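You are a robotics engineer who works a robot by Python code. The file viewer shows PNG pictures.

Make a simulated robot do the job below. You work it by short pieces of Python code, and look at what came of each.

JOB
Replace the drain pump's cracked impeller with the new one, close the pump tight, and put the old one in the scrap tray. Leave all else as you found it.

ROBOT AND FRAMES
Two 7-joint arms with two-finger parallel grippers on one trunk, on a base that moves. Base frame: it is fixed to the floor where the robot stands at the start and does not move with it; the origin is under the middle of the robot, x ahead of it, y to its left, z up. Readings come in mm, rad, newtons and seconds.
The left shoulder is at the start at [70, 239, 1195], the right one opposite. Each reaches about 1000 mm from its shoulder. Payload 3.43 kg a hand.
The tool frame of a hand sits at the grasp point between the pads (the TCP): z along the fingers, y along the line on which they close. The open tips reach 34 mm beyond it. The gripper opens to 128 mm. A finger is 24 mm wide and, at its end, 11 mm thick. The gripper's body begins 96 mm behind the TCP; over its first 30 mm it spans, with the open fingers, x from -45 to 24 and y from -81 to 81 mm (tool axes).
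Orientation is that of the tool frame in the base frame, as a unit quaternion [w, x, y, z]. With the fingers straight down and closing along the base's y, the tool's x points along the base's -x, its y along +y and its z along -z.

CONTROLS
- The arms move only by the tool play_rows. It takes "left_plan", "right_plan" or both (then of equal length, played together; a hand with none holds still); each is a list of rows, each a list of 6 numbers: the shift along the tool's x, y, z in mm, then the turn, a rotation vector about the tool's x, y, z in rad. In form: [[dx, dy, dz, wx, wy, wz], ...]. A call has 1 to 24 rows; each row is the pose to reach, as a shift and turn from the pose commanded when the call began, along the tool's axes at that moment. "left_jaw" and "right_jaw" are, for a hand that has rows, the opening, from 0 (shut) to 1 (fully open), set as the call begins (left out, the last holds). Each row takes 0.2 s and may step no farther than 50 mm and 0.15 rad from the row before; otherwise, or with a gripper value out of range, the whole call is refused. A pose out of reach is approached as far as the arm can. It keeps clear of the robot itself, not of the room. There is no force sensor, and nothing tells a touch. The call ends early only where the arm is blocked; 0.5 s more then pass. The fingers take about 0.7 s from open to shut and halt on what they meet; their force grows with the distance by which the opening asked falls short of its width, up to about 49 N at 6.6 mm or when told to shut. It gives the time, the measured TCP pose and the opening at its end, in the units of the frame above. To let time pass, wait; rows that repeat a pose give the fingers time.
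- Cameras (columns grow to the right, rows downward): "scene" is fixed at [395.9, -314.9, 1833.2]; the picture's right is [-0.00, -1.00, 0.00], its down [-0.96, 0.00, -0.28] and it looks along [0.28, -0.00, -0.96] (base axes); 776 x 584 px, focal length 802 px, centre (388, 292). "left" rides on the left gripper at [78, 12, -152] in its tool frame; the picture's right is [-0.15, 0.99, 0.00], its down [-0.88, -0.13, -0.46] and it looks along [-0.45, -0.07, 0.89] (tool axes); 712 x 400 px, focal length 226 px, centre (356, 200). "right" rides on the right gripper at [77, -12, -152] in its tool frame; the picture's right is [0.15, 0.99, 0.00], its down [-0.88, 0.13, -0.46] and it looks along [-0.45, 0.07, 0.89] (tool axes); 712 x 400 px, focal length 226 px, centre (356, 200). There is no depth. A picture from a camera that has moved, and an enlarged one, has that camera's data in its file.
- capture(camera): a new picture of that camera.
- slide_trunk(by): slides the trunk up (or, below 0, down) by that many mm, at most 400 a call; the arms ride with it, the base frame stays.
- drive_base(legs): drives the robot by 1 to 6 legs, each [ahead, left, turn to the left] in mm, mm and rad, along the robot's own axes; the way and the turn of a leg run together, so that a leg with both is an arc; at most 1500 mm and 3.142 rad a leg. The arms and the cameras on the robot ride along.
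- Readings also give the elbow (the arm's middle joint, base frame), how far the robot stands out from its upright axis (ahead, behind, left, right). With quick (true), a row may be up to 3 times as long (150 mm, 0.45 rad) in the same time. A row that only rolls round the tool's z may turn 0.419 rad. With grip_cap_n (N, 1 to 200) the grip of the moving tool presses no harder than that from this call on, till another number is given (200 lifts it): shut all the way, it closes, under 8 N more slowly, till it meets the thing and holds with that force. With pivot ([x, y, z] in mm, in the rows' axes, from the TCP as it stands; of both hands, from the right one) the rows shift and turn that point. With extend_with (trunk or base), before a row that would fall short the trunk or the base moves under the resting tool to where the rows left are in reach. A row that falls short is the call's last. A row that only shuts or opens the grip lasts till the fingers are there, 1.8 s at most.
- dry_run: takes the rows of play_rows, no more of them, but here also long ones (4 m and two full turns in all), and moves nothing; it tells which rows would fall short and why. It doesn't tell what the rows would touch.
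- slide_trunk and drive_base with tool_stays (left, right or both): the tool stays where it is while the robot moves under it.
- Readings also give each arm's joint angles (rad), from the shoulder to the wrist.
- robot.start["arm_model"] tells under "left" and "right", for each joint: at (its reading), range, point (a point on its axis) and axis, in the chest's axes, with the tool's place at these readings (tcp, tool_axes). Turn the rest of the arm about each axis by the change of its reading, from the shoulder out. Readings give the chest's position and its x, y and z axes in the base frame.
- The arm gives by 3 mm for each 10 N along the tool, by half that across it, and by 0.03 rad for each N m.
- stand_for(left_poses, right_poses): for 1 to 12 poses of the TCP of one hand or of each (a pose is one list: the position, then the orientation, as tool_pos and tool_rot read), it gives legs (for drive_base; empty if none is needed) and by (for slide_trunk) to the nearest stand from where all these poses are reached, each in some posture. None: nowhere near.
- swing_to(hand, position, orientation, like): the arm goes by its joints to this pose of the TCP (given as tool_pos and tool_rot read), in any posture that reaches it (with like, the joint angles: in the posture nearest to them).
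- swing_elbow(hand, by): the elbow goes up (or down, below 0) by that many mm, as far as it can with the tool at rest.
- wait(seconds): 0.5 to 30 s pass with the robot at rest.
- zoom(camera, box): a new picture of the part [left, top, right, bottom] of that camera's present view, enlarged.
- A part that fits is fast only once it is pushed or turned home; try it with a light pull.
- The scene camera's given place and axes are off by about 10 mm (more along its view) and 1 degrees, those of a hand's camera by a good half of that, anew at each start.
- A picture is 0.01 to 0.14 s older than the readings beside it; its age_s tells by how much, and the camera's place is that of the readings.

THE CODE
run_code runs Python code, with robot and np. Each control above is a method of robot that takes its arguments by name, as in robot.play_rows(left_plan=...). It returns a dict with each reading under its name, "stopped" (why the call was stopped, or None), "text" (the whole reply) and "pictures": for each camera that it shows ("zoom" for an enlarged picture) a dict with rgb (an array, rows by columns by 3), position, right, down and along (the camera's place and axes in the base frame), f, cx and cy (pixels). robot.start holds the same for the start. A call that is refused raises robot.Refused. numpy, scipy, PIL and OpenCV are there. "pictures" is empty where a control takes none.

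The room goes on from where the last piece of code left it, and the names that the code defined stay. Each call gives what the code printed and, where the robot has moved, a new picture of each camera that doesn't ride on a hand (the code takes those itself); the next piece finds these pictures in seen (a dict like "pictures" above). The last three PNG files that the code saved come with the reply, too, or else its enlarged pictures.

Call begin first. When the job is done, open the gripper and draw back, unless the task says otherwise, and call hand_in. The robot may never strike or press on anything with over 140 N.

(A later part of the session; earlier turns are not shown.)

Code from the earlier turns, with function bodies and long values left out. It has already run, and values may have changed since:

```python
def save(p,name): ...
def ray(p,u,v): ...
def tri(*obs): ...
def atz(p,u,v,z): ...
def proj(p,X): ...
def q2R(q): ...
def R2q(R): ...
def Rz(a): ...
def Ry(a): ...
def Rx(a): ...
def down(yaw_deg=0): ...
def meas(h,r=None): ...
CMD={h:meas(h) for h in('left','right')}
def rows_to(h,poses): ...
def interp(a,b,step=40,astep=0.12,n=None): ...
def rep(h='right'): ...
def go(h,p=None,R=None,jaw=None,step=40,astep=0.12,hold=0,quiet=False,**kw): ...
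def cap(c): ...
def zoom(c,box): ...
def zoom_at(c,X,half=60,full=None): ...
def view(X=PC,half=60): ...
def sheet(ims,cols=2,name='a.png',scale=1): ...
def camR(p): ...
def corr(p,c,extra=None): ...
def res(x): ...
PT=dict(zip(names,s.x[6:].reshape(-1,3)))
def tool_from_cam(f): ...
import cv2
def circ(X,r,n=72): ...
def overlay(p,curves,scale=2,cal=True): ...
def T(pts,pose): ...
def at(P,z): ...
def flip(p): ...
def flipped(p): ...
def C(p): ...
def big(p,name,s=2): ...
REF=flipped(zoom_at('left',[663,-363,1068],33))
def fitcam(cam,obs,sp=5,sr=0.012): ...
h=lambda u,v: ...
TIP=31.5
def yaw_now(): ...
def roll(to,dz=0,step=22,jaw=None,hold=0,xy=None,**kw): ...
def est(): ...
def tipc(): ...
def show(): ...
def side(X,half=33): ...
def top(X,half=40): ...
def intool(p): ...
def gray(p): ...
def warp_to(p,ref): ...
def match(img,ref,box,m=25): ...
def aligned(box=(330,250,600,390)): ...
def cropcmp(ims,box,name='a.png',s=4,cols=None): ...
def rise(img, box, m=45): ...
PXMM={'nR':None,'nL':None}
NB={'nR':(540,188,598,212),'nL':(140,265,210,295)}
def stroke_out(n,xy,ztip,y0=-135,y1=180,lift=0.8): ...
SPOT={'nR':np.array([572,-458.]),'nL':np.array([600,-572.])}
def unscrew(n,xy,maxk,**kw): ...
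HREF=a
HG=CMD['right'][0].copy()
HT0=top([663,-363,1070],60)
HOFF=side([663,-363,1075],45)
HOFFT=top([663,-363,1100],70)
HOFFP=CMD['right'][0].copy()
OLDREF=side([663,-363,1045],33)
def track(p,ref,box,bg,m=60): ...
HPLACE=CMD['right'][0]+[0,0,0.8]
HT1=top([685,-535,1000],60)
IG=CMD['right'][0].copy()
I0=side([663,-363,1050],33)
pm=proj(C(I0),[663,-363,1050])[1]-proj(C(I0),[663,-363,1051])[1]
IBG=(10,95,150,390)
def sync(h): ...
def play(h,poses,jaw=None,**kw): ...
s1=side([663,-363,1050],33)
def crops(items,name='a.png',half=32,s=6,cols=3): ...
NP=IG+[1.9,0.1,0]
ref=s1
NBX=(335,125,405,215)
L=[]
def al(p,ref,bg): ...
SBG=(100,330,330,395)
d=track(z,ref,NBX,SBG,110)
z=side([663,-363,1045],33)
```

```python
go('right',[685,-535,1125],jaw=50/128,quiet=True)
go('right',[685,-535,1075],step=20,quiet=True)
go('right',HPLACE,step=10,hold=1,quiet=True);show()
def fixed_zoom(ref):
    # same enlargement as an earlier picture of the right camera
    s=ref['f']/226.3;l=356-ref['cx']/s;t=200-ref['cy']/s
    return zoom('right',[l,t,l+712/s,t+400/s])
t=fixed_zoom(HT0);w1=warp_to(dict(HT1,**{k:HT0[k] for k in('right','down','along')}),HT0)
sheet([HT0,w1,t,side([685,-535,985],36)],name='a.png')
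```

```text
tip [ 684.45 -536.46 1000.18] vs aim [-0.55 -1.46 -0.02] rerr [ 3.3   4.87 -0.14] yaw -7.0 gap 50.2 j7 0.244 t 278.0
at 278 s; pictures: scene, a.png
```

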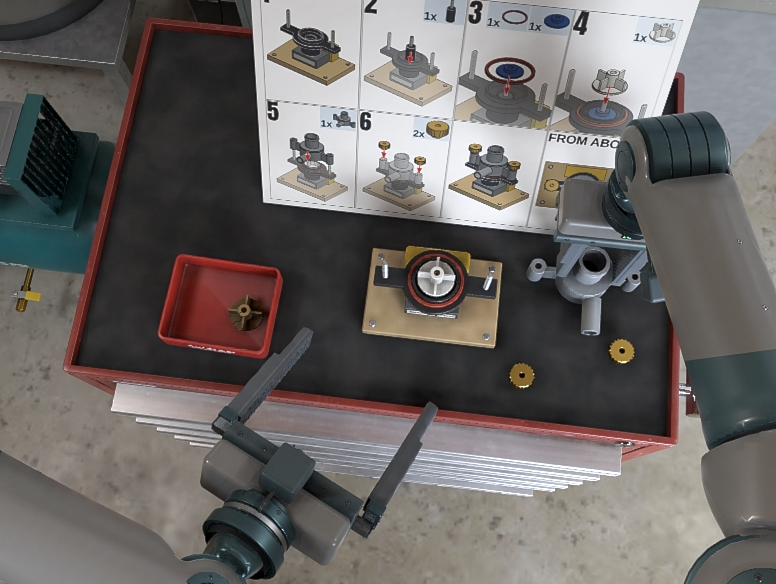

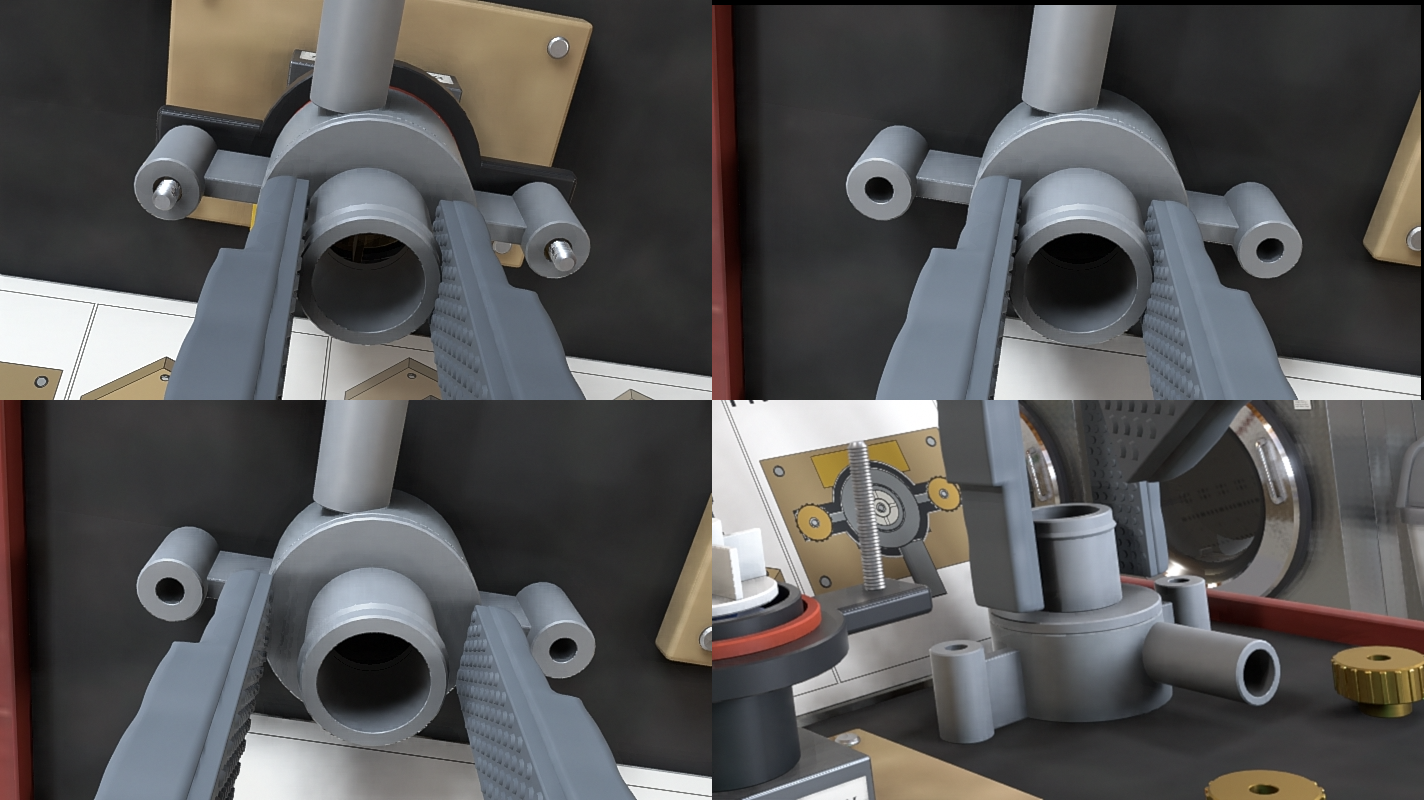

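```python
go('right',HPLACE+[0.1,0.9,0],quiet=True)
go('right',jaw=0,hold=4,quiet=True);show()
go('right',CMD['right'][0]+[0,0,20],step=6,quiet=True)
go('right',[685,-535,HG[2]+70],step=25,quiet=True)
go('right',HG+[0,0,70],step=25,quiet=True)
go('right',HOFFP,step=8,hold=1,quiet=True);show()
s2=side([663,-363,1075],45);t2=fixed_zoom(HOFFT)
sheet([HOFF,HOFFT,s2,t2],name='a.png')
```

```text
tip [ 685.22 -535.06 1000.65] vs aim [ 0.12 -0.96  0.45] rerr [ 2.8   3.97 -0.22] yaw -7.0 gap 31.8 j7 0.246 t 279.7
tip [ 664.71 -363.97 1120.75] vs aim [ 0.91 -0.57  0.25] rerr [ 4.59  4.03 -0.89] yaw -7.0 gap 31.8 j7 0.593 t 285.6
at 286 s; pictures: scene, a.png
```

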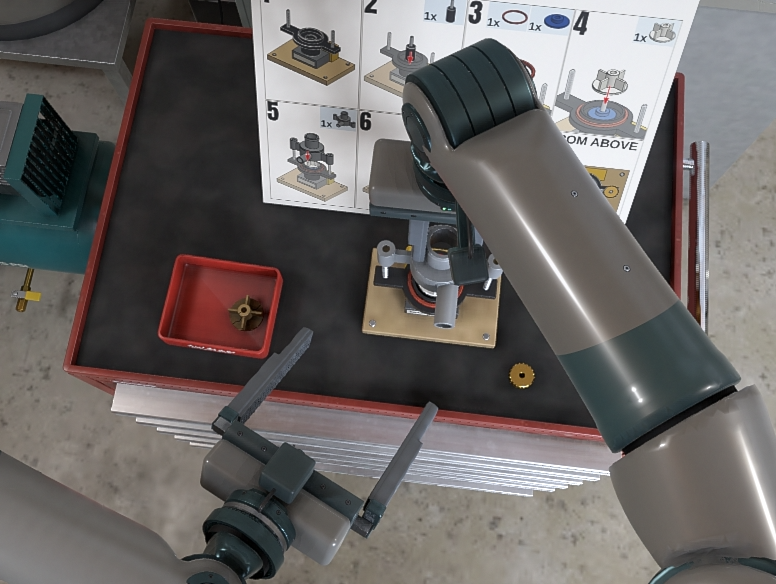

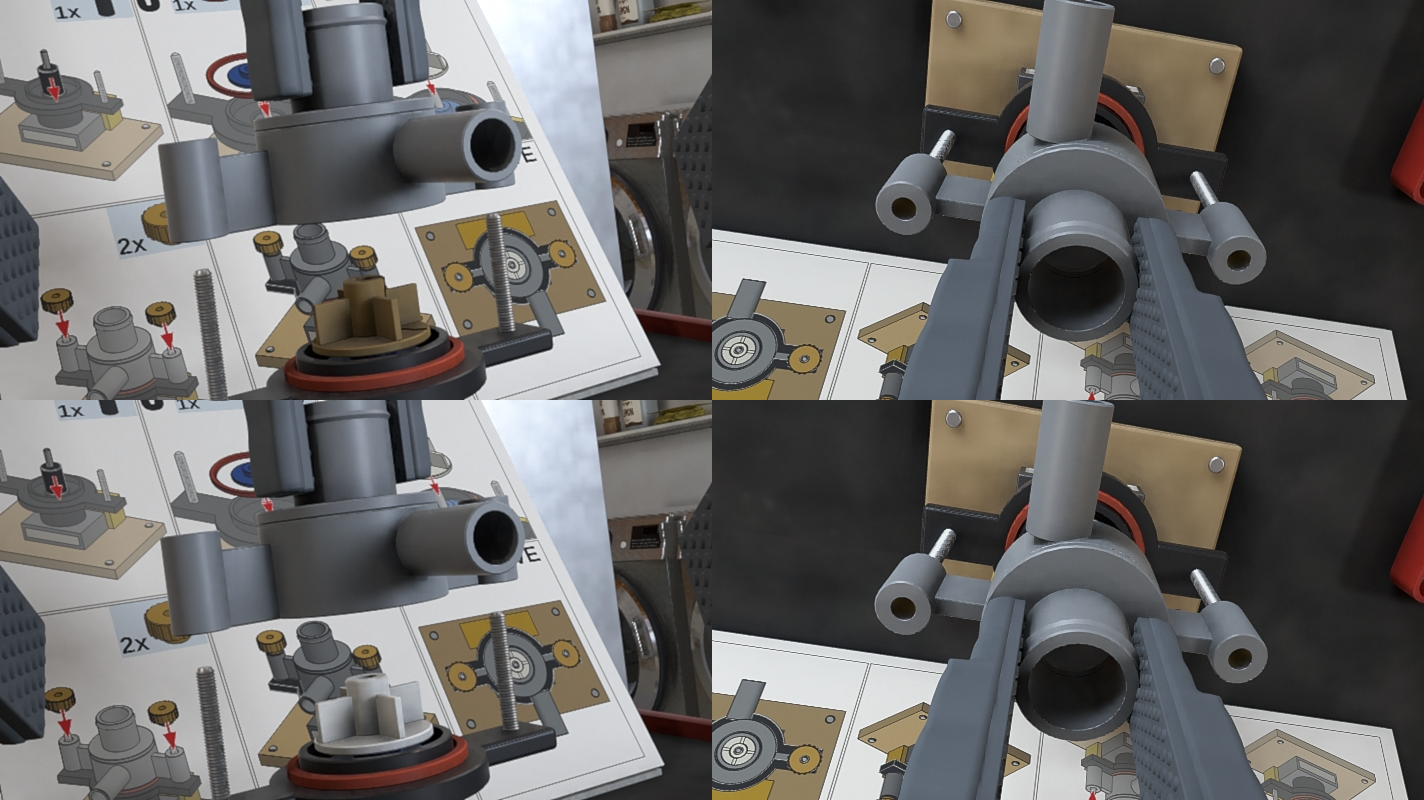

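```python
print(match(t2,HOFFT,(165,160,225,235),10),match(t2,HOFFT,(495,205,555,285),10),match(t2,HOFFT,(215,110,250,152),10),match(t2,HOFFT,(470,155,505,200),10))
pm2=proj(C(s2),[663,-363,1075])[1]-proj(C(s2),[663,-363,1076])[1]
HB=(400,100,520,185);HBG=(30,265,190,395)
L=[]
for dz in (41,38,35,31):
    go('right',HG+[0,0,dz],step=1.5,hold=1,quiet=True);show()
    z=side([663,-363,1075],45);d=track(z,s2,HB,HBG,150);print(47-dz,d[0]/pm2,d[1:]);L.append(z)
    if 47-dz-d[0][1]/pm2>2.5:break
sheet([L[-1],fixed_zoom(HOFFT)],name='a.png')
```

```text
(array([-0.94, -0.19], dtype=float32), 0.9882902503013611) (array([ 1.17, -1.3 ], dtype=float32), 0.9832414984703064) (array([-0.05, -1.16], dtype=float32), 0.9794791340827942) (array([ 0.59, -1.77], dtype=float32), 0.9854322075843811)
tip [ 664.06 -364.79 1114.09] vs aim [ 0.26 -1.39 -0.41] rerr [ 4.59  4.84 -1.11] yaw -7.0 gap 31.8 j7 0.599 t 286.8
6 [1.73 6.51] (0.9978604912757874, 0.8936176896095276)
tip [ 663.28 -364.6  1111.19] vs aim [-0.52 -1.2  -0.31] rerr [4.99 3.61 1.68] yaw -7.0 gap 31.8 j7 0.602 t 287.5
9 [ 2.82 10.32] (0.9949115514755249, 0.8670225143432617)
tip [ 664.25 -363.49 1109.01] vs aim [ 0.45 -0.09  0.51] rerr [ 3.73  3.26 -1.63] yaw -7.0 gap 31.8 j7 0.602 t 288.5
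12 [ 2.31 13.79] (0.9725598096847534, 0.9130877256393433)
tip [ 664.45 -364.21 1104.27] vs aim [ 0.65 -0.81 -0.23] rerr [5.91 3.8  0.69] yaw -7.0 gap 31.8 j7 0.604 t 289.3
16 [ 2.83 18.42] (0.9484840631484985, 0.8673189878463745)
at 289 s; pictures: scene, a.png
```

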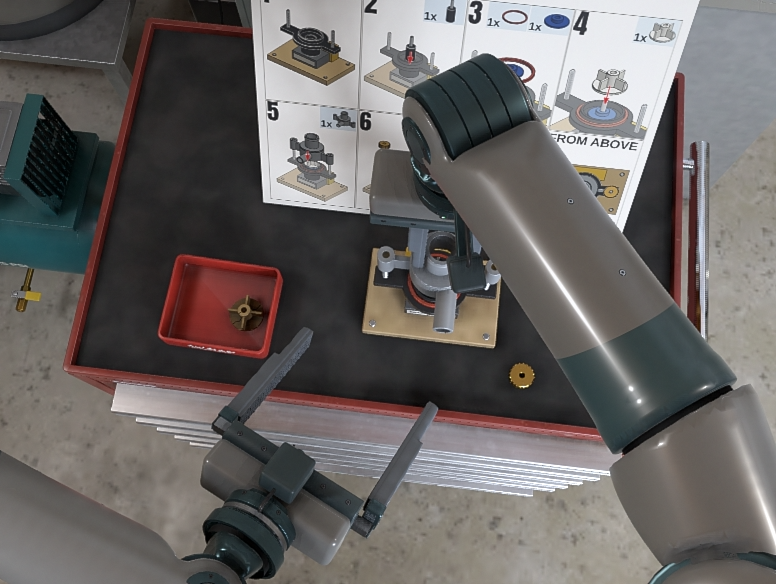

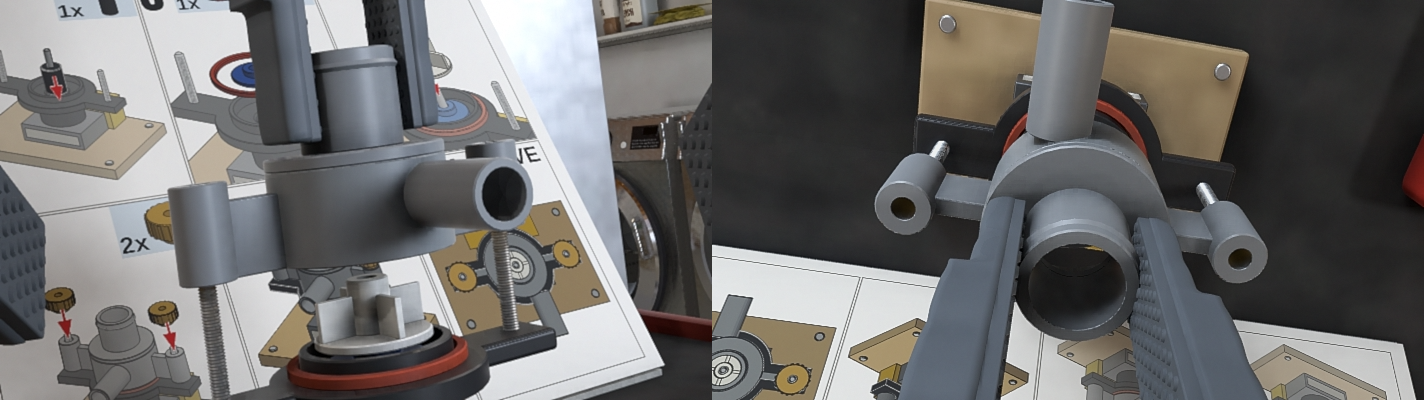

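```python
L=[]
HB2=(410,225,530,308);HBG2=(165,360,480,398)
for dz in (20,10,5,2.5,0.5,-1.2):
    go('right',HG+[0,0,dz],step=2 if dz>4 else 1,hold=1,quiet=True);show()
    z=side([663,-363,1060],45);d=track(z,HREF,HB2,(20,230,165,395),100);print(dz,d[0]/pm2/1.15,d[1:]);L.append(z)
    if -d[0][1]/pm2/1.15-dz>2.5:break
sheet([HREF,al(L[-1],HREF,HBG2),HT0,fixed_zoom(HT0)],name='a.png')
```

```text
tip [ 663.99 -363.81 1094.08] vs aim [ 0.19 -0.41  0.58] rerr [ 6.08  6.29 -1.  ] yaw -7.0 gap 31.8 j7 0.611 t 290.9
20 [ -1.92 -23.34] (0.9541121125221252, 0.8088984489440918)
at 291 s; pictures: scene, a.png
```

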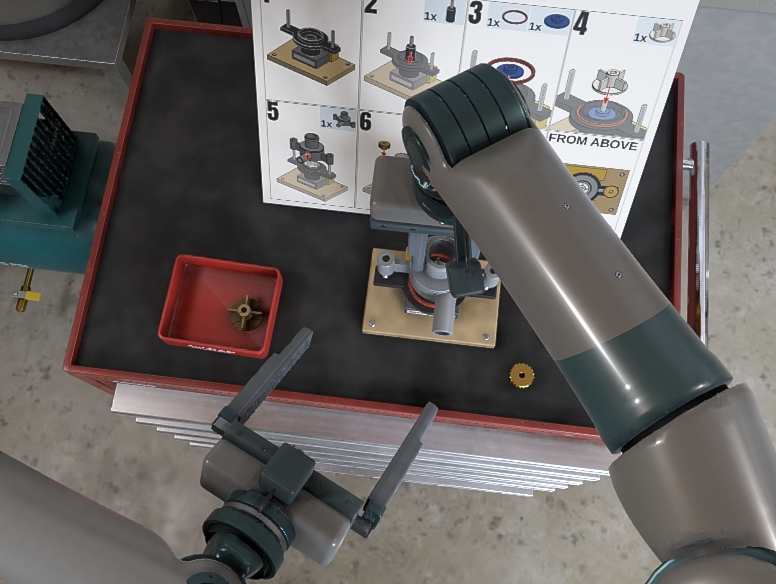

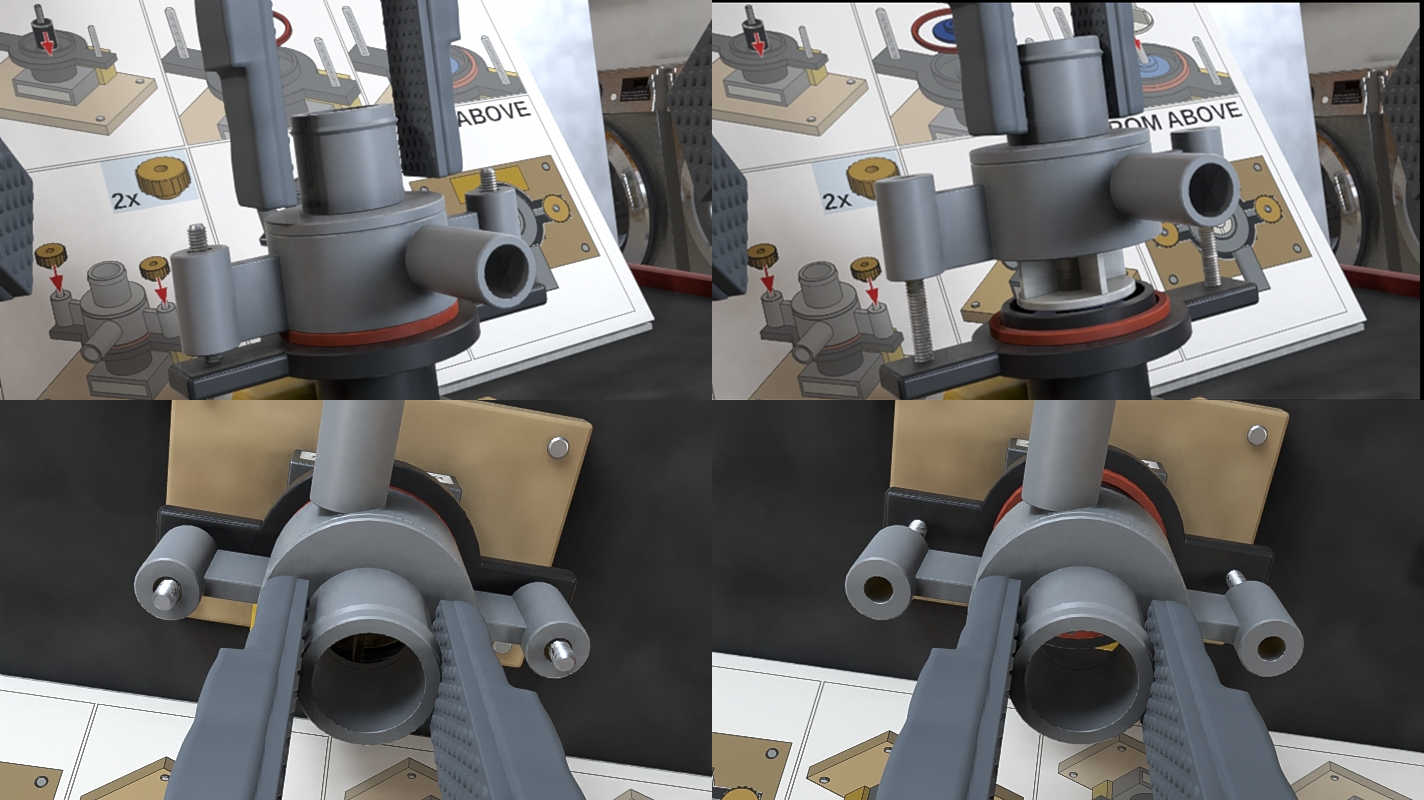

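```python
L=[]
for dz in (10,5,2.5,0.5,-1.2,-2.6):
    go('right',HG+[0,0,dz],step=2 if dz>4 else 1,hold=1,quiet=True);show()
    z=side([663,-363,1060],45);d=track(z,HREF,(172,235,240,275),HBG2,100);hgt=-d[0][1]/3.27;print(dz,hgt,d[1:]);L.append(z)
    if hgt-dz>4.5 or hgt<0.1:break
sheet([HREF,al(L[-1],HREF,HBG2),HT0,fixed_zoom(HT0)],name='a.png')
```

```text
tip [ 663.39 -364.62 1083.07] vs aim [-0.41 -1.22 -0.43] rerr [ 6.18  5.17 -0.08] yaw -7.0 gap 31.8 j7 0.618 t 292.4
10 11.597454 (0.973905622959137, 0.7422536015510559)
tip [ 664.07 -364.16 1080.34] vs aim [ 0.27 -0.76  1.84] rerr [ 6.51  4.21 -1.38] yaw -7.0 gap 31.8 j7 0.62 t 293.3
5 7.895859 (0.973905622959137, 0.7277761697769165)
tip [ 662.88 -363.27 1077.97] vs aim [-0.92  0.13  1.97] rerr [ 6.26  2.55 -0.91] yaw -7.0 gap 31.8 j7 0.618 t 294.1
2.5 6.1698422 (0.9768516421318054, 0.7856978178024292)
tip [ 662.3  -364.1  1074.87] vs aim [-1.5  -0.7   0.87] rerr [7.1  5.13 0.51] yaw -7.0 gap 31.8 j7 0.623 t 294.9
0.5 2.6348243 (0.9772921204566956, 0.9187867045402527)
tip [ 663.25 -364.72 1072.74] vs aim [-0.55 -1.32  0.44] rerr [ 4.29  5.41 -0.75] yaw -7.0 gap 31.8 j7 0.623 t 295.5
-1.2 1.0055449 (0.9764730334281921, 0.9286471605300903)
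tip [ 663.72 -364.69 1071.91] vs aim [-0.08 -1.29  1.01] rerr [ 3.31  4.51 -0.61] yaw -7.0 gap 31.8 j7 0.625 t 296.2
-2.6 0.3216618 (0.9800229072570801, 0.933664083480835)
at 296 s; pictures: scene, a.png
```

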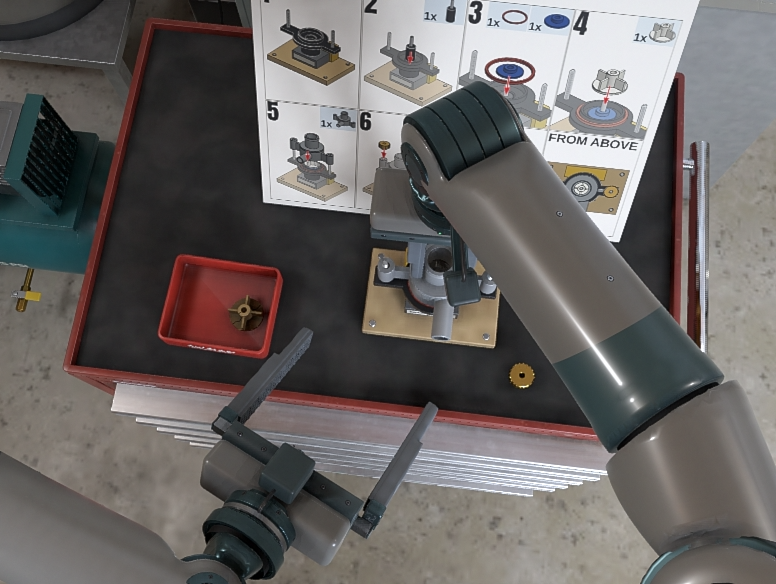

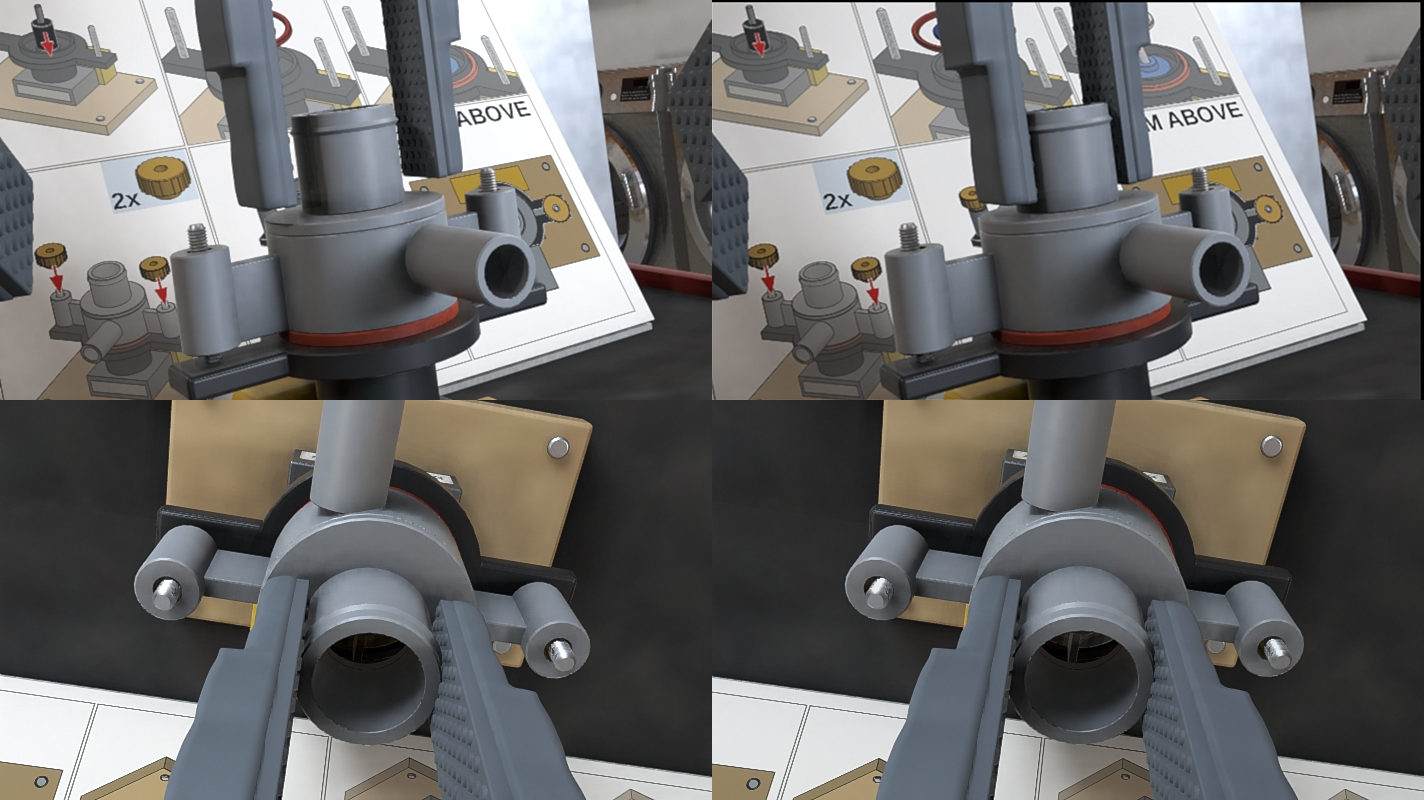

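```python
go('right',HG+[0,0,-1.6],quiet=True)
go('right',jaw=50/128,hold=4,quiet=True)
go('right',HG+[0,0,50],step=12,quiet=True)
z=side([663,-363,1060],45);a=al(z,HREF,HBG2)
for bx in((172,235,240,275),(465,185,520,215),(410,225,530,308)):print(match(a,HREF,bx,12))
BARE=side([663,-363,1068],33)
go('right',[572,-458,1150],jaw=37/128,quiet=True)
go('right',[572,-458,1050],quiet=True)
go('right',[572,-458,1020],step=12,quiet=True);show()
n=top([572,-458,978],40)
def nut_top(p,guess,z):
    # dark hole in the brass top: centroid of the top face found by its outline
    return proj(C(p),at(guess,z))
sheet([a,n,BARE],name='a.png')
org=crops([(n,at(SPOT['nR'],978.7))],name='b.png',half=80,s=3,cols=1)
```

```text
(array([ 0.24, -1.03], dtype=float32), 0.9424647688865662)
(array([ 0.86, -0.99], dtype=float32), 0.9542412161827087)
(array([ 2.48, -2.25], dtype=float32), 0.9806643128395081)
tip [ 570.8  -459.8   989.09] vs aim [-1.2  -1.8   0.59] rerr [-0.57  0.84  0.78] yaw -7.0 gap 36.7 j7 0.644 t 303.3
centres [(376, 238)] tile 480 scale 3
at 303 s; pictures: scene, a.png, b.png
```

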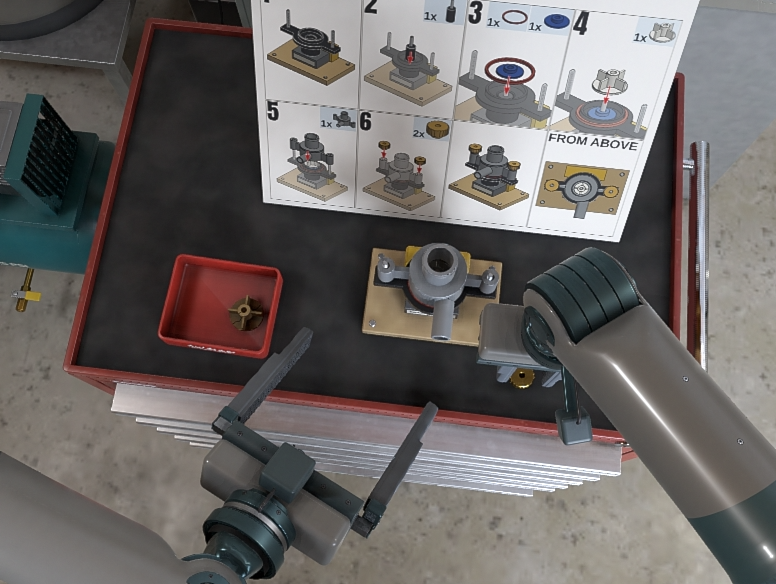

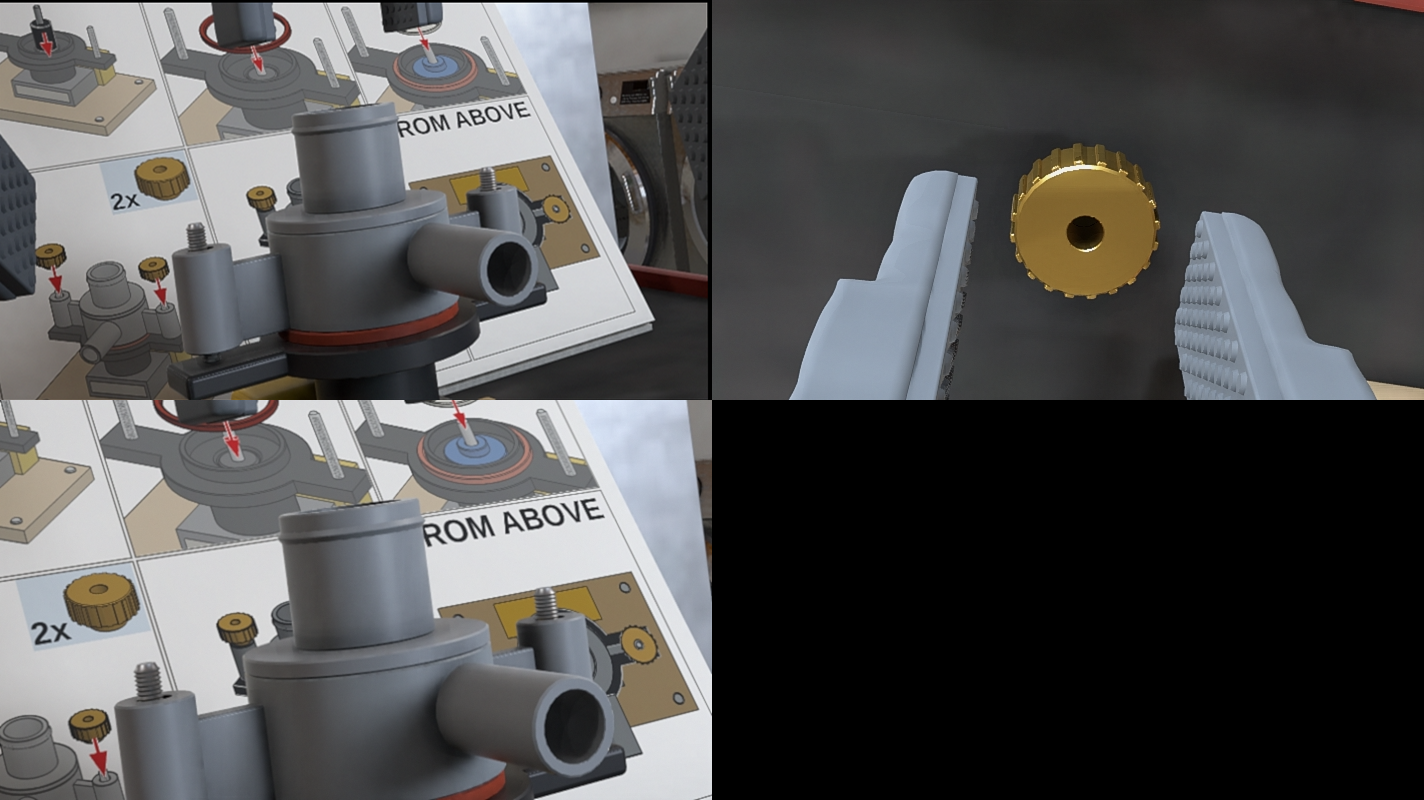

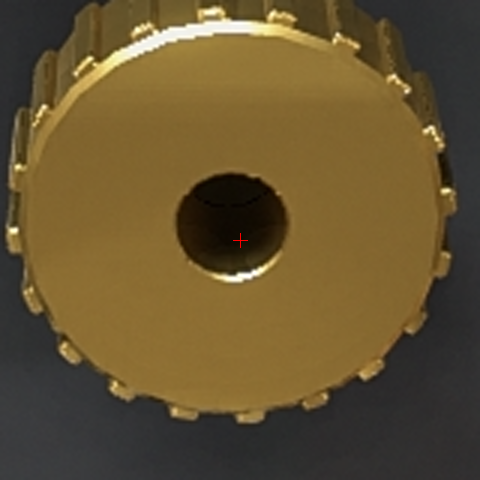

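```python
e=atz(intool(n),373.5,233.7,TIP+10.0);print(e)
p=CMD['right'][0]+CMD['right'][1]@[e[0],e[1],0]
go('right',[p[0],p[1],969.0+TIP],step=8,hold=1,quiet=True);show()
n=top([572,-458,978],40);a=side([572,-458,975],33)
go('right',jaw=0,hold=4,quiet=True);show()
go('right',CMD['right'][0]+[0,0,20],step=8,quiet=True)
go('right',[580,-458,1150],quiet=True)
go('right',[657,-416.5,1150],quiet=True)
roll(173,step=15)
go('right',[657,-416.5,1083+TIP],step=10,hold=1,quiet=True);show()
t3=top(at(PT['nR'],1085),40);s3=side([663,-363,1068],33)
sheet([n,a,t3,s3],name='a.png')
```

```text
[-0.05  1.35 41.5 ]
tip [ 571.34 -457.49  970.32] vs aim [-0.87 -0.83  1.32] rerr [-0.11  1.69 -0.16] yaw -7.0 gap 36.7 j7 0.656 t 304.5
tip [ 571.57 -457.5   970.75] vs aim [-0.65 -0.84  1.75] rerr [ 0.87  2.62 -0.08] yaw -7.0 gap 24.1 j7 0.654 t 305.8
tip [ 657.52 -415.91 1083.13] vs aim [0.52 0.59 0.13] rerr [ 4.06  2.29 -2.35] yaw 173.0 gap 24.1 j7 -2.548 t 313.9
at 314 s; pictures: scene, a.png
```

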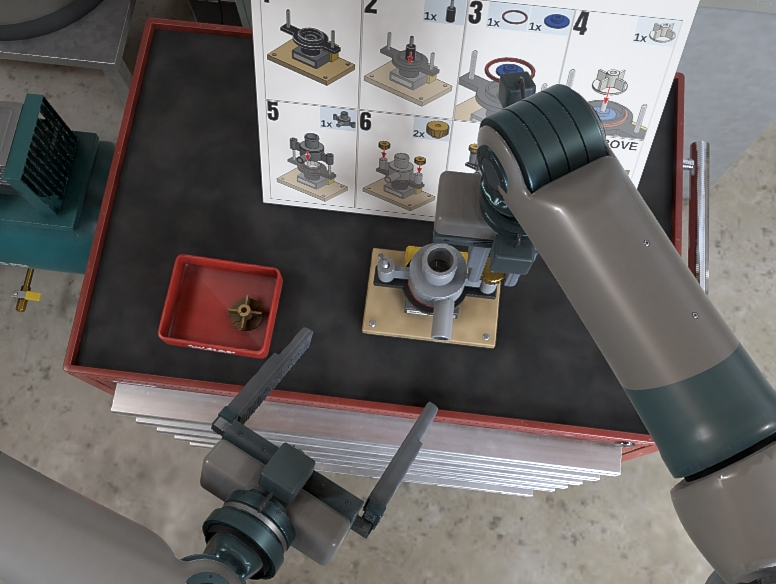

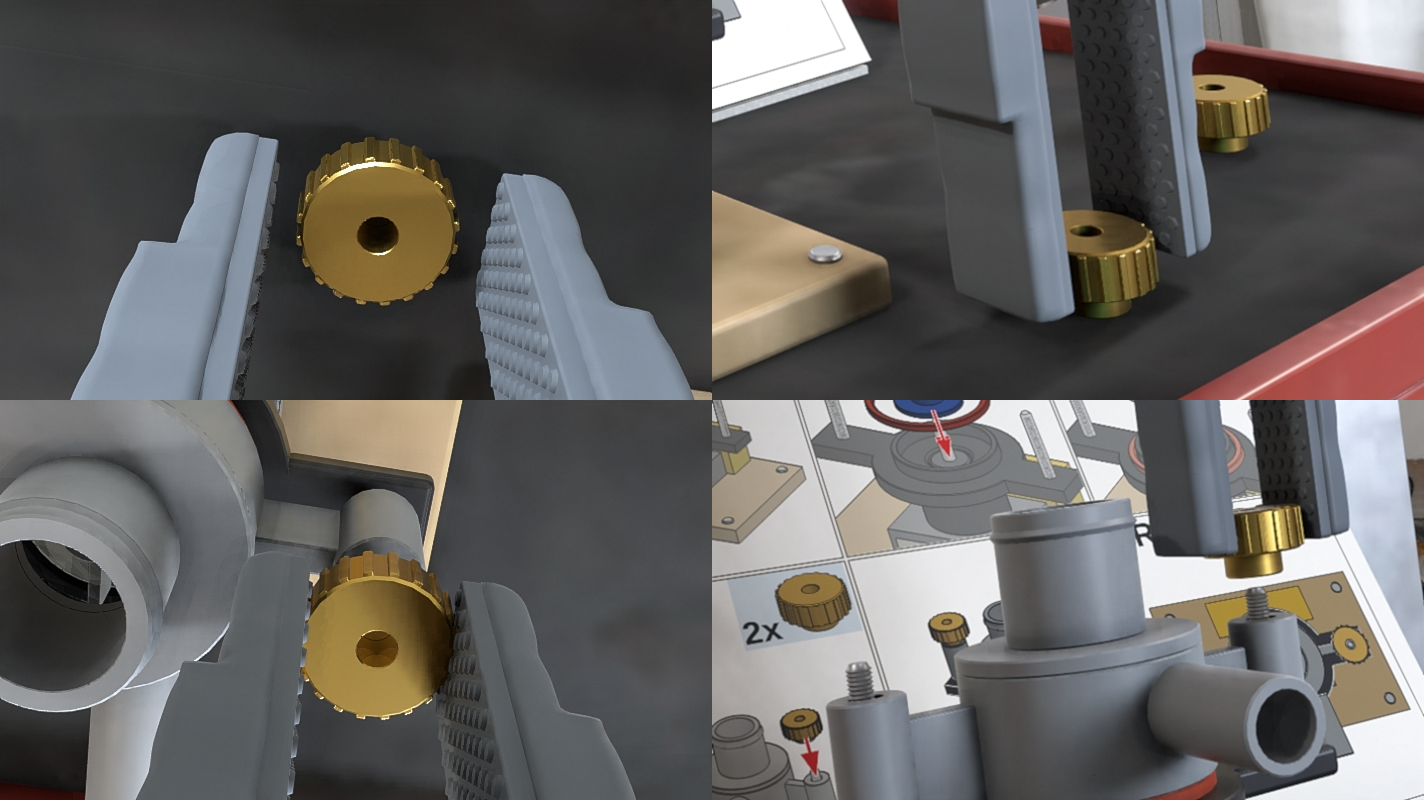

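```python
EAR=(590,340,630,385)
def height(n):
    BGn=(100,5,335,95) if n=='nR' else (360,5,600,95)
    A=aligned(BGn);de,me=match(A,REF,EAR,8);u=rise(A,NB[n],70)
    par=-de[1]*(1 if n=='nR' else 1.6)
    return (u[0]-par)/PXMM[n],A,(round(float(u[1]),1),round(u[2],2),de,round(me,2))
h_,A,i=height('nR');print(h_,i)
L=[A]
for zt in (1079.5,1077,1075,1073.6):
    go('right',[657,-416.5,zt+TIP],step=1.3,hold=1,quiet=True);h_,A,i=height('nR');print(zt,h_,i)
L.append(A);show()
cropcmp(L,(480,80,610,260),s=4)
```

```text
12.251734934681494 (-5.2, 0.65, array([ 0.46, -0.83], dtype=float32), 0.98)
1079.5 9.152857257971226 (-2.8, 0.67, array([ 0.28, -1.08], dtype=float32), 0.98)
1077 7.359348093927191 (-3.4, 0.63, array([ 0.36, -1.04], dtype=float32), 0.98)
1075 5.410007499487373 (-2.0, 0.64, array([ 0.37, -1.04], dtype=float32), 0.98)
1073.6 4.105419597661673 (-2.3, 0.71, array([ 0.37, -1.  ], dtype=float32), 0.98)
tip [ 655.49 -415.41 1075.2 ] vs aim [-1.51  1.09  1.6 ] rerr [ 6.95  1.9  -1.82] yaw 173.0 gap 24.1 j7 -2.55 t 317.3
at 317 s; pictures: scene, a.png
```

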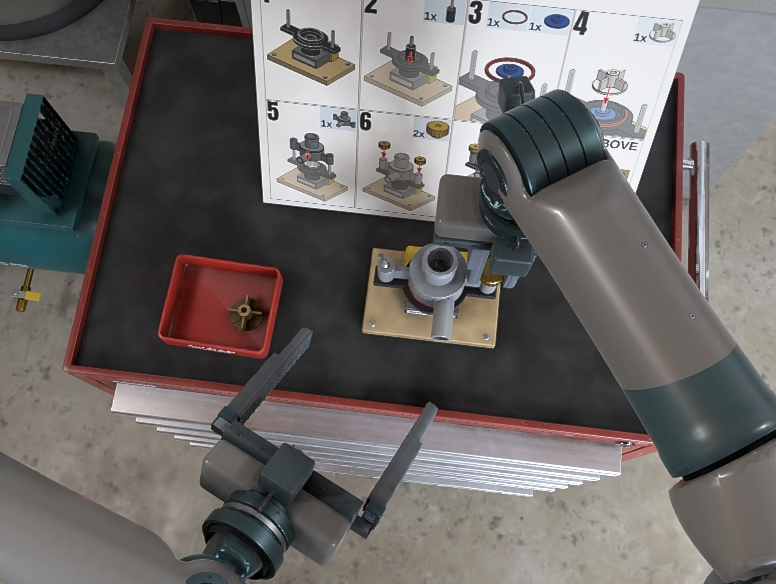

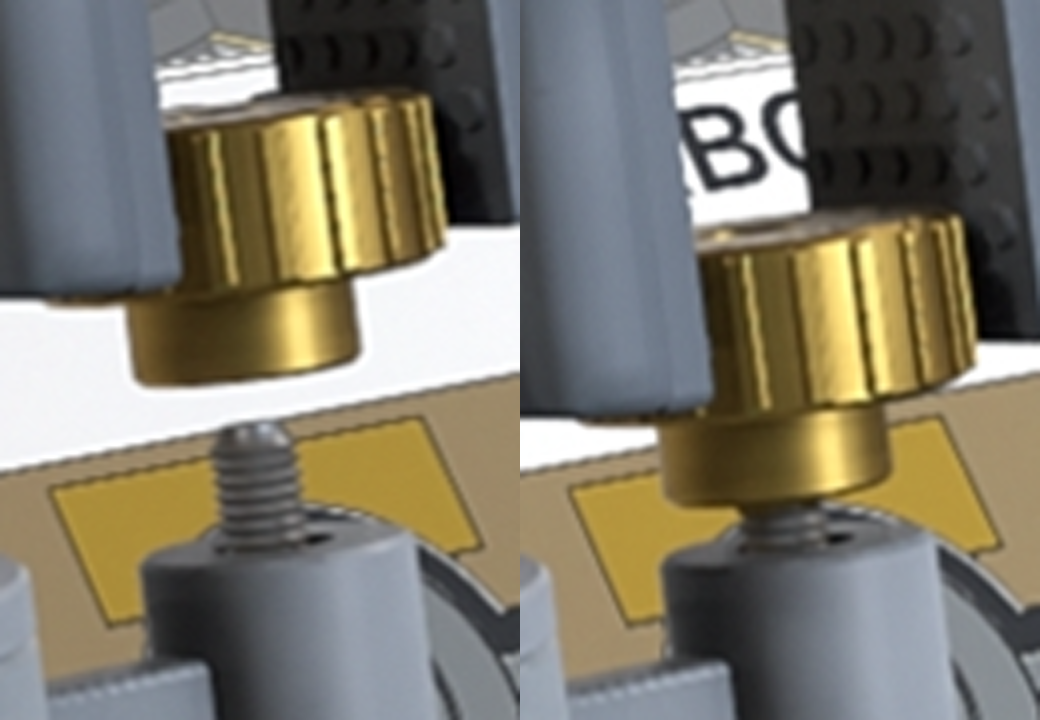

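```python
go('right',[657,-416.8,1072.2+TIP],step=1.3,hold=1,quiet=True);h_,A,i=height('nR');print('pressed',h_,i);L=[A]
roll(-7,dz=-0.5,step=7.5);h_,A,i=height('nR');print('half turn',h_,i);L.append(A);show()
roll(-130,dz=-0.3,step=7.5);show()
go('right',jaw=37/128,hold=3,quiet=True)
go('right',[657,-416.8,1073+TIP],quiet=True)
roll(180,step=23);h_,A,i=height('nR');print('0.84 turn',h_,i);L.append(A);show()
cropcmp(L,(480,100,610,260),s=4)
```

```text
pressed 3.9801435058810775 (-3.1, 0.71, array([ 0.16, -1.5 ], dtype=float32), 0.97)
half turn 3.415319787545921 (-3.0, 0.74, array([ 0.07, -1.26], dtype=float32), 0.98)
tip [ 656.81 -416.54 1074.43] vs aim [-0.19  0.26  2.73] rerr [ 1.51 -4.71  4.34] yaw -7.0 gap 24.0 j7 0.459 t 323.3
tip [ 655.99 -415.92 1074.79] vs aim [-1.01  0.88  3.39] rerr [ 3.99 -0.06  5.46] yaw -130.0 gap 24.0 j7 2.581 t 327.3
0.84 turn 3.216518916545437 (-3.6, 0.88, array([-0.4, -0.4], dtype=float32), 0.97)
tip [ 656.67 -416.29 1072.11] vs aim [-0.33  0.51 -0.89] rerr [-1.95  3.02  8.72] yaw 180.0 gap 37.0 j7 -2.679 t 332.3
at 332 s; pictures: scene, a.png
```

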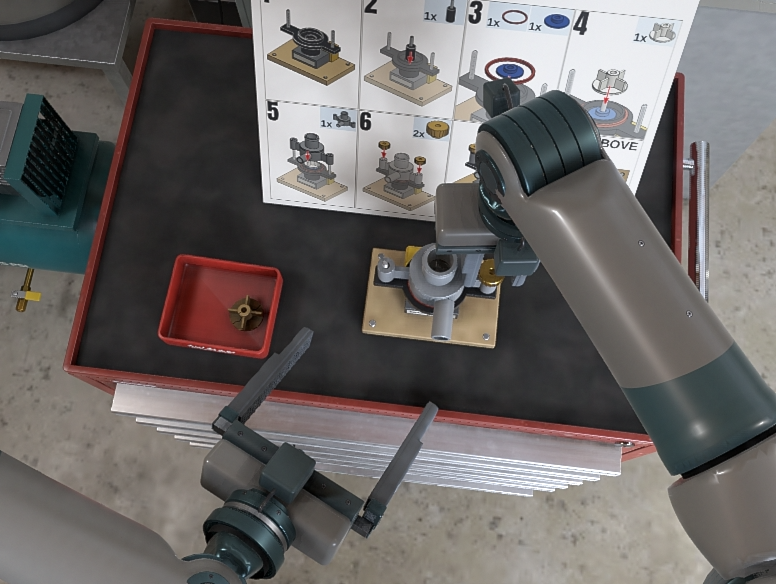

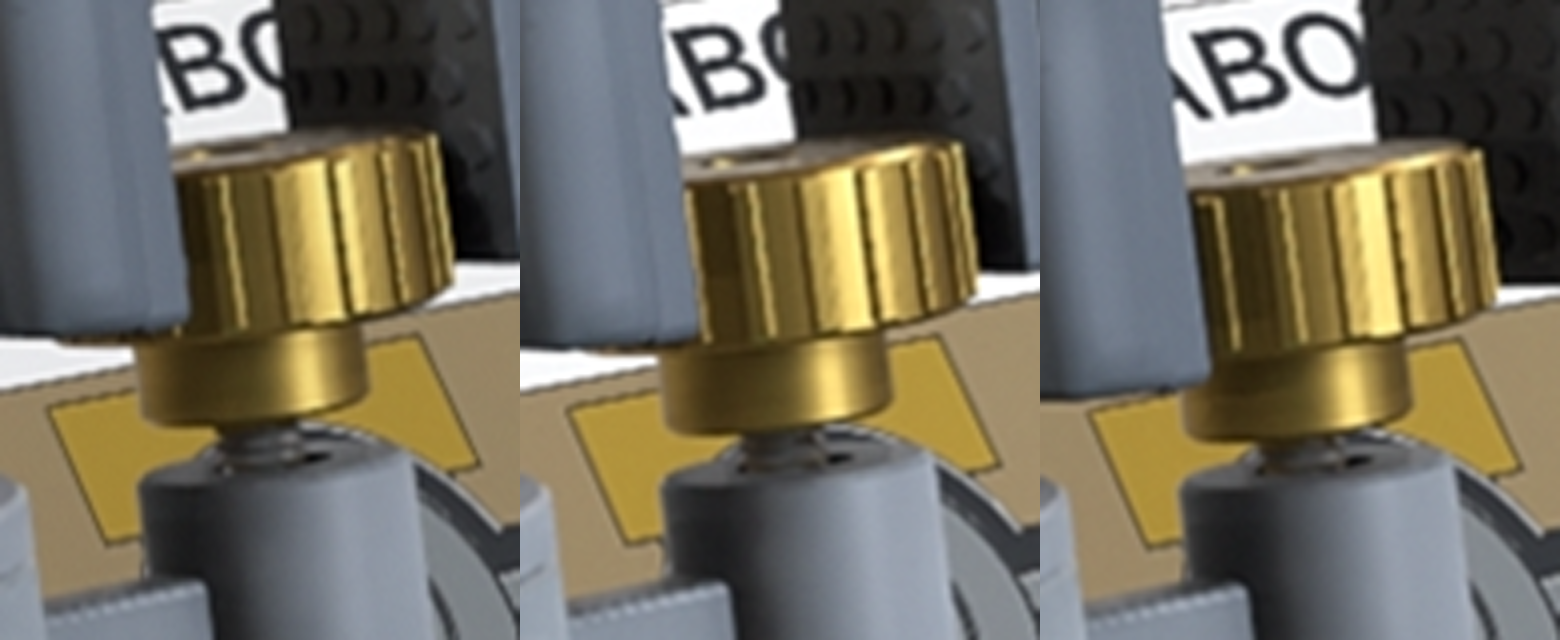

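```python
H={'nR':3.2,'nL':None}
XY={'nR':(657.0,-416.9),'nL':(670.9,-310.3)}
def stroke_in(n,deg,y0=180,step=15,back=True):
    # begins with the fingers open at yaw y0
    go('right',[*XY[n],1070.2+H[n]+TIP],quiet=True)
    go('right',jaw=0,hold=3,quiet=True)
    go('right',CMD['right'][0]-[0,0,0.3+0.5*deg/360],quiet=True)
    r=roll(y0-deg,step=step,hold=1);show()
    go('right',jaw=37/128,hold=3,quiet=True)
    go('right',[*XY[n],1070.2+H[n]+TIP],quiet=True)
    if back:roll(y0,step=23)
    h_,A,i=height(n);print(n,'turned',deg,'expected',round(H[n]-deg/360,2),'height',round(h_,2),i);H[n]=h_;return A
L=[]
for k in range(3):
    deg=min(310,(H['nR']-0.8)*360)
    if deg<30:break
    L.append(stroke_in('nR',deg))
cropcmp(L,(480,100,610,260),s=4)
```

```text
tip [ 656.5  -416.42 1071.72] vs aim [-0.5   0.48 -0.95] rerr [-1.22  4.38  1.38] yaw -130 gap 24.6 j7 2.59 t 339.0
nR turned 310 expected 2.34 height 2.2 (-3.6, 0.74, array([-0.02, -0.68], dtype=float32), 0.98)
tip [ 656.89 -415.9  1071.03] vs aim [-0.11  1.   -0.64] rerr [ 1.63 -0.41  1.49] yaw -130 gap 24.6 j7 2.599 t 351.4
nR turned 310 expected 1.34 height 1.55 (-0.6, 0.78, array([ 0.08, -0.04], dtype=float32), 0.98)
tip [ 657.24 -415.75 1070.03] vs aim [ 0.24  1.15 -1.04] rerr [ 5.68 -1.81  1.54] yaw -91.4 gap 24.1 j7 1.941 t 363.0
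nR turned 271.38302008496925 expected 0.8 height 0.79 (-0.9, 0.8, array([-0.65, -0.12], dtype=float32), 0.98)
at 368 s; pictures: scene, a.png
```

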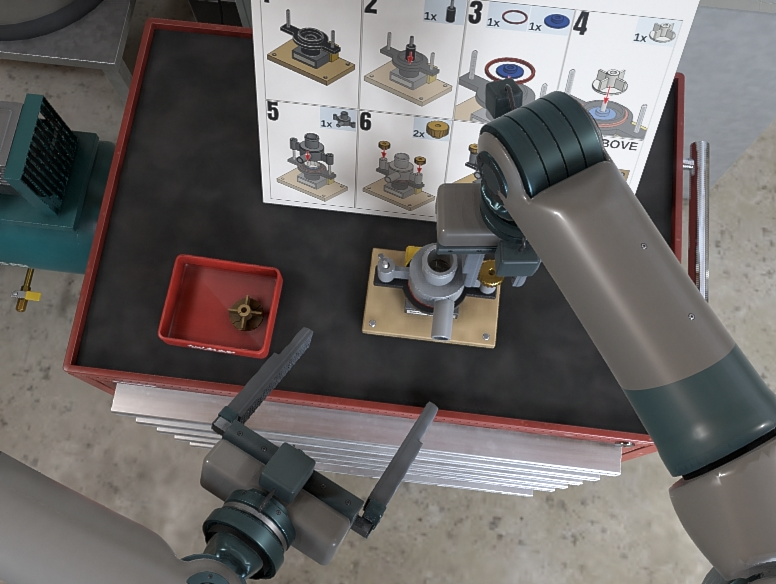

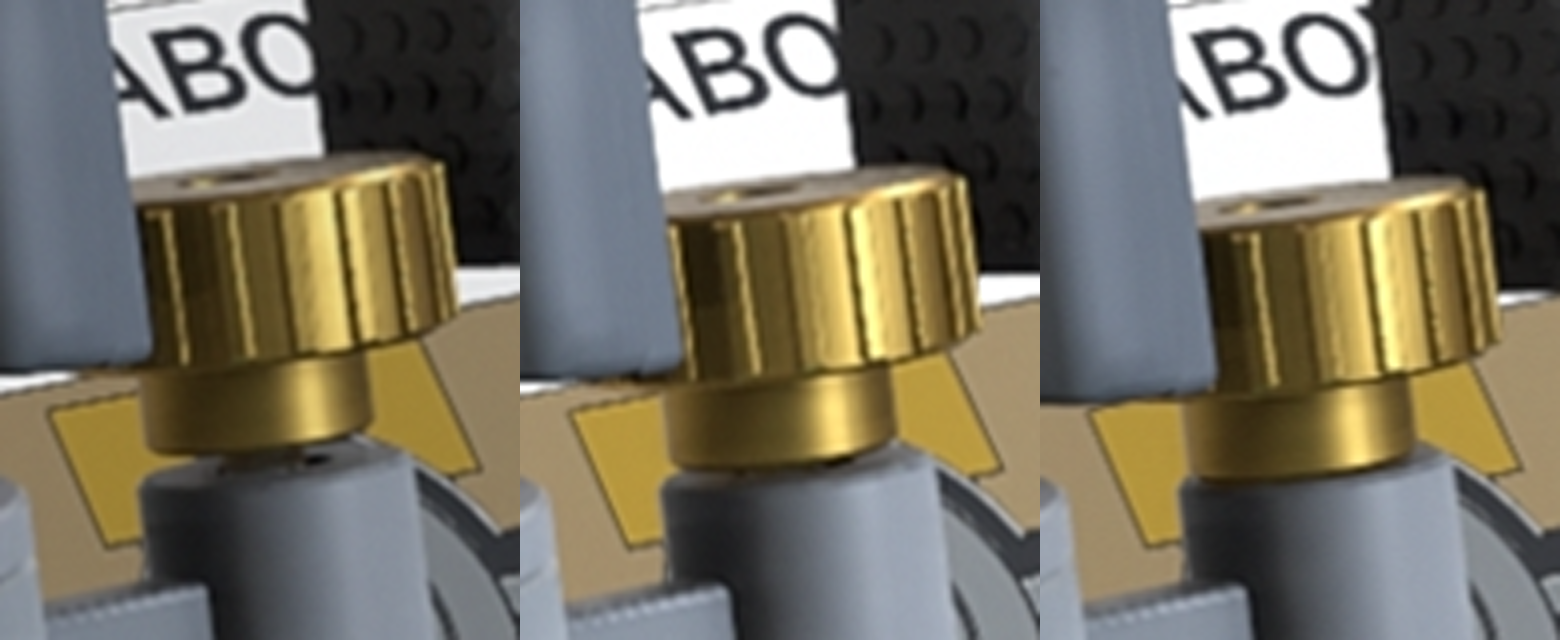

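```python
DEG={'nR':303+310+310+271.4,'nL':0}
go('right',[657,-416.9,1150],step=15,quiet=True)
roll(-7)
go('right',[598,-570,1150],quiet=True)
go('right',[598,-570,1050],quiet=True)
go('right',[598,-570,1020],step=12,hold=1,quiet=True);show()
n2=top([598,-570,978],40)
d,m=match(n2,n,(335,200,420,270),60);print(d,m)
org=crops([(n2,at(SPOT['nL'],978.7))],name='b.png',half=80,s=3,cols=1);big(n2,'a.png',1)
```

```text
tip [ 597.74 -571.75  987.85] vs aim [-0.26 -1.75 -0.65] rerr [2.61 2.75 2.85] yaw -7.0 gap 37.1 j7 0.281 t 375.0
[-5.08 -5.72] 0.9282492995262146
centres [(376, 238)] tile 480 scale 3
at 375 s; pictures: scene, b.png, a.png
```

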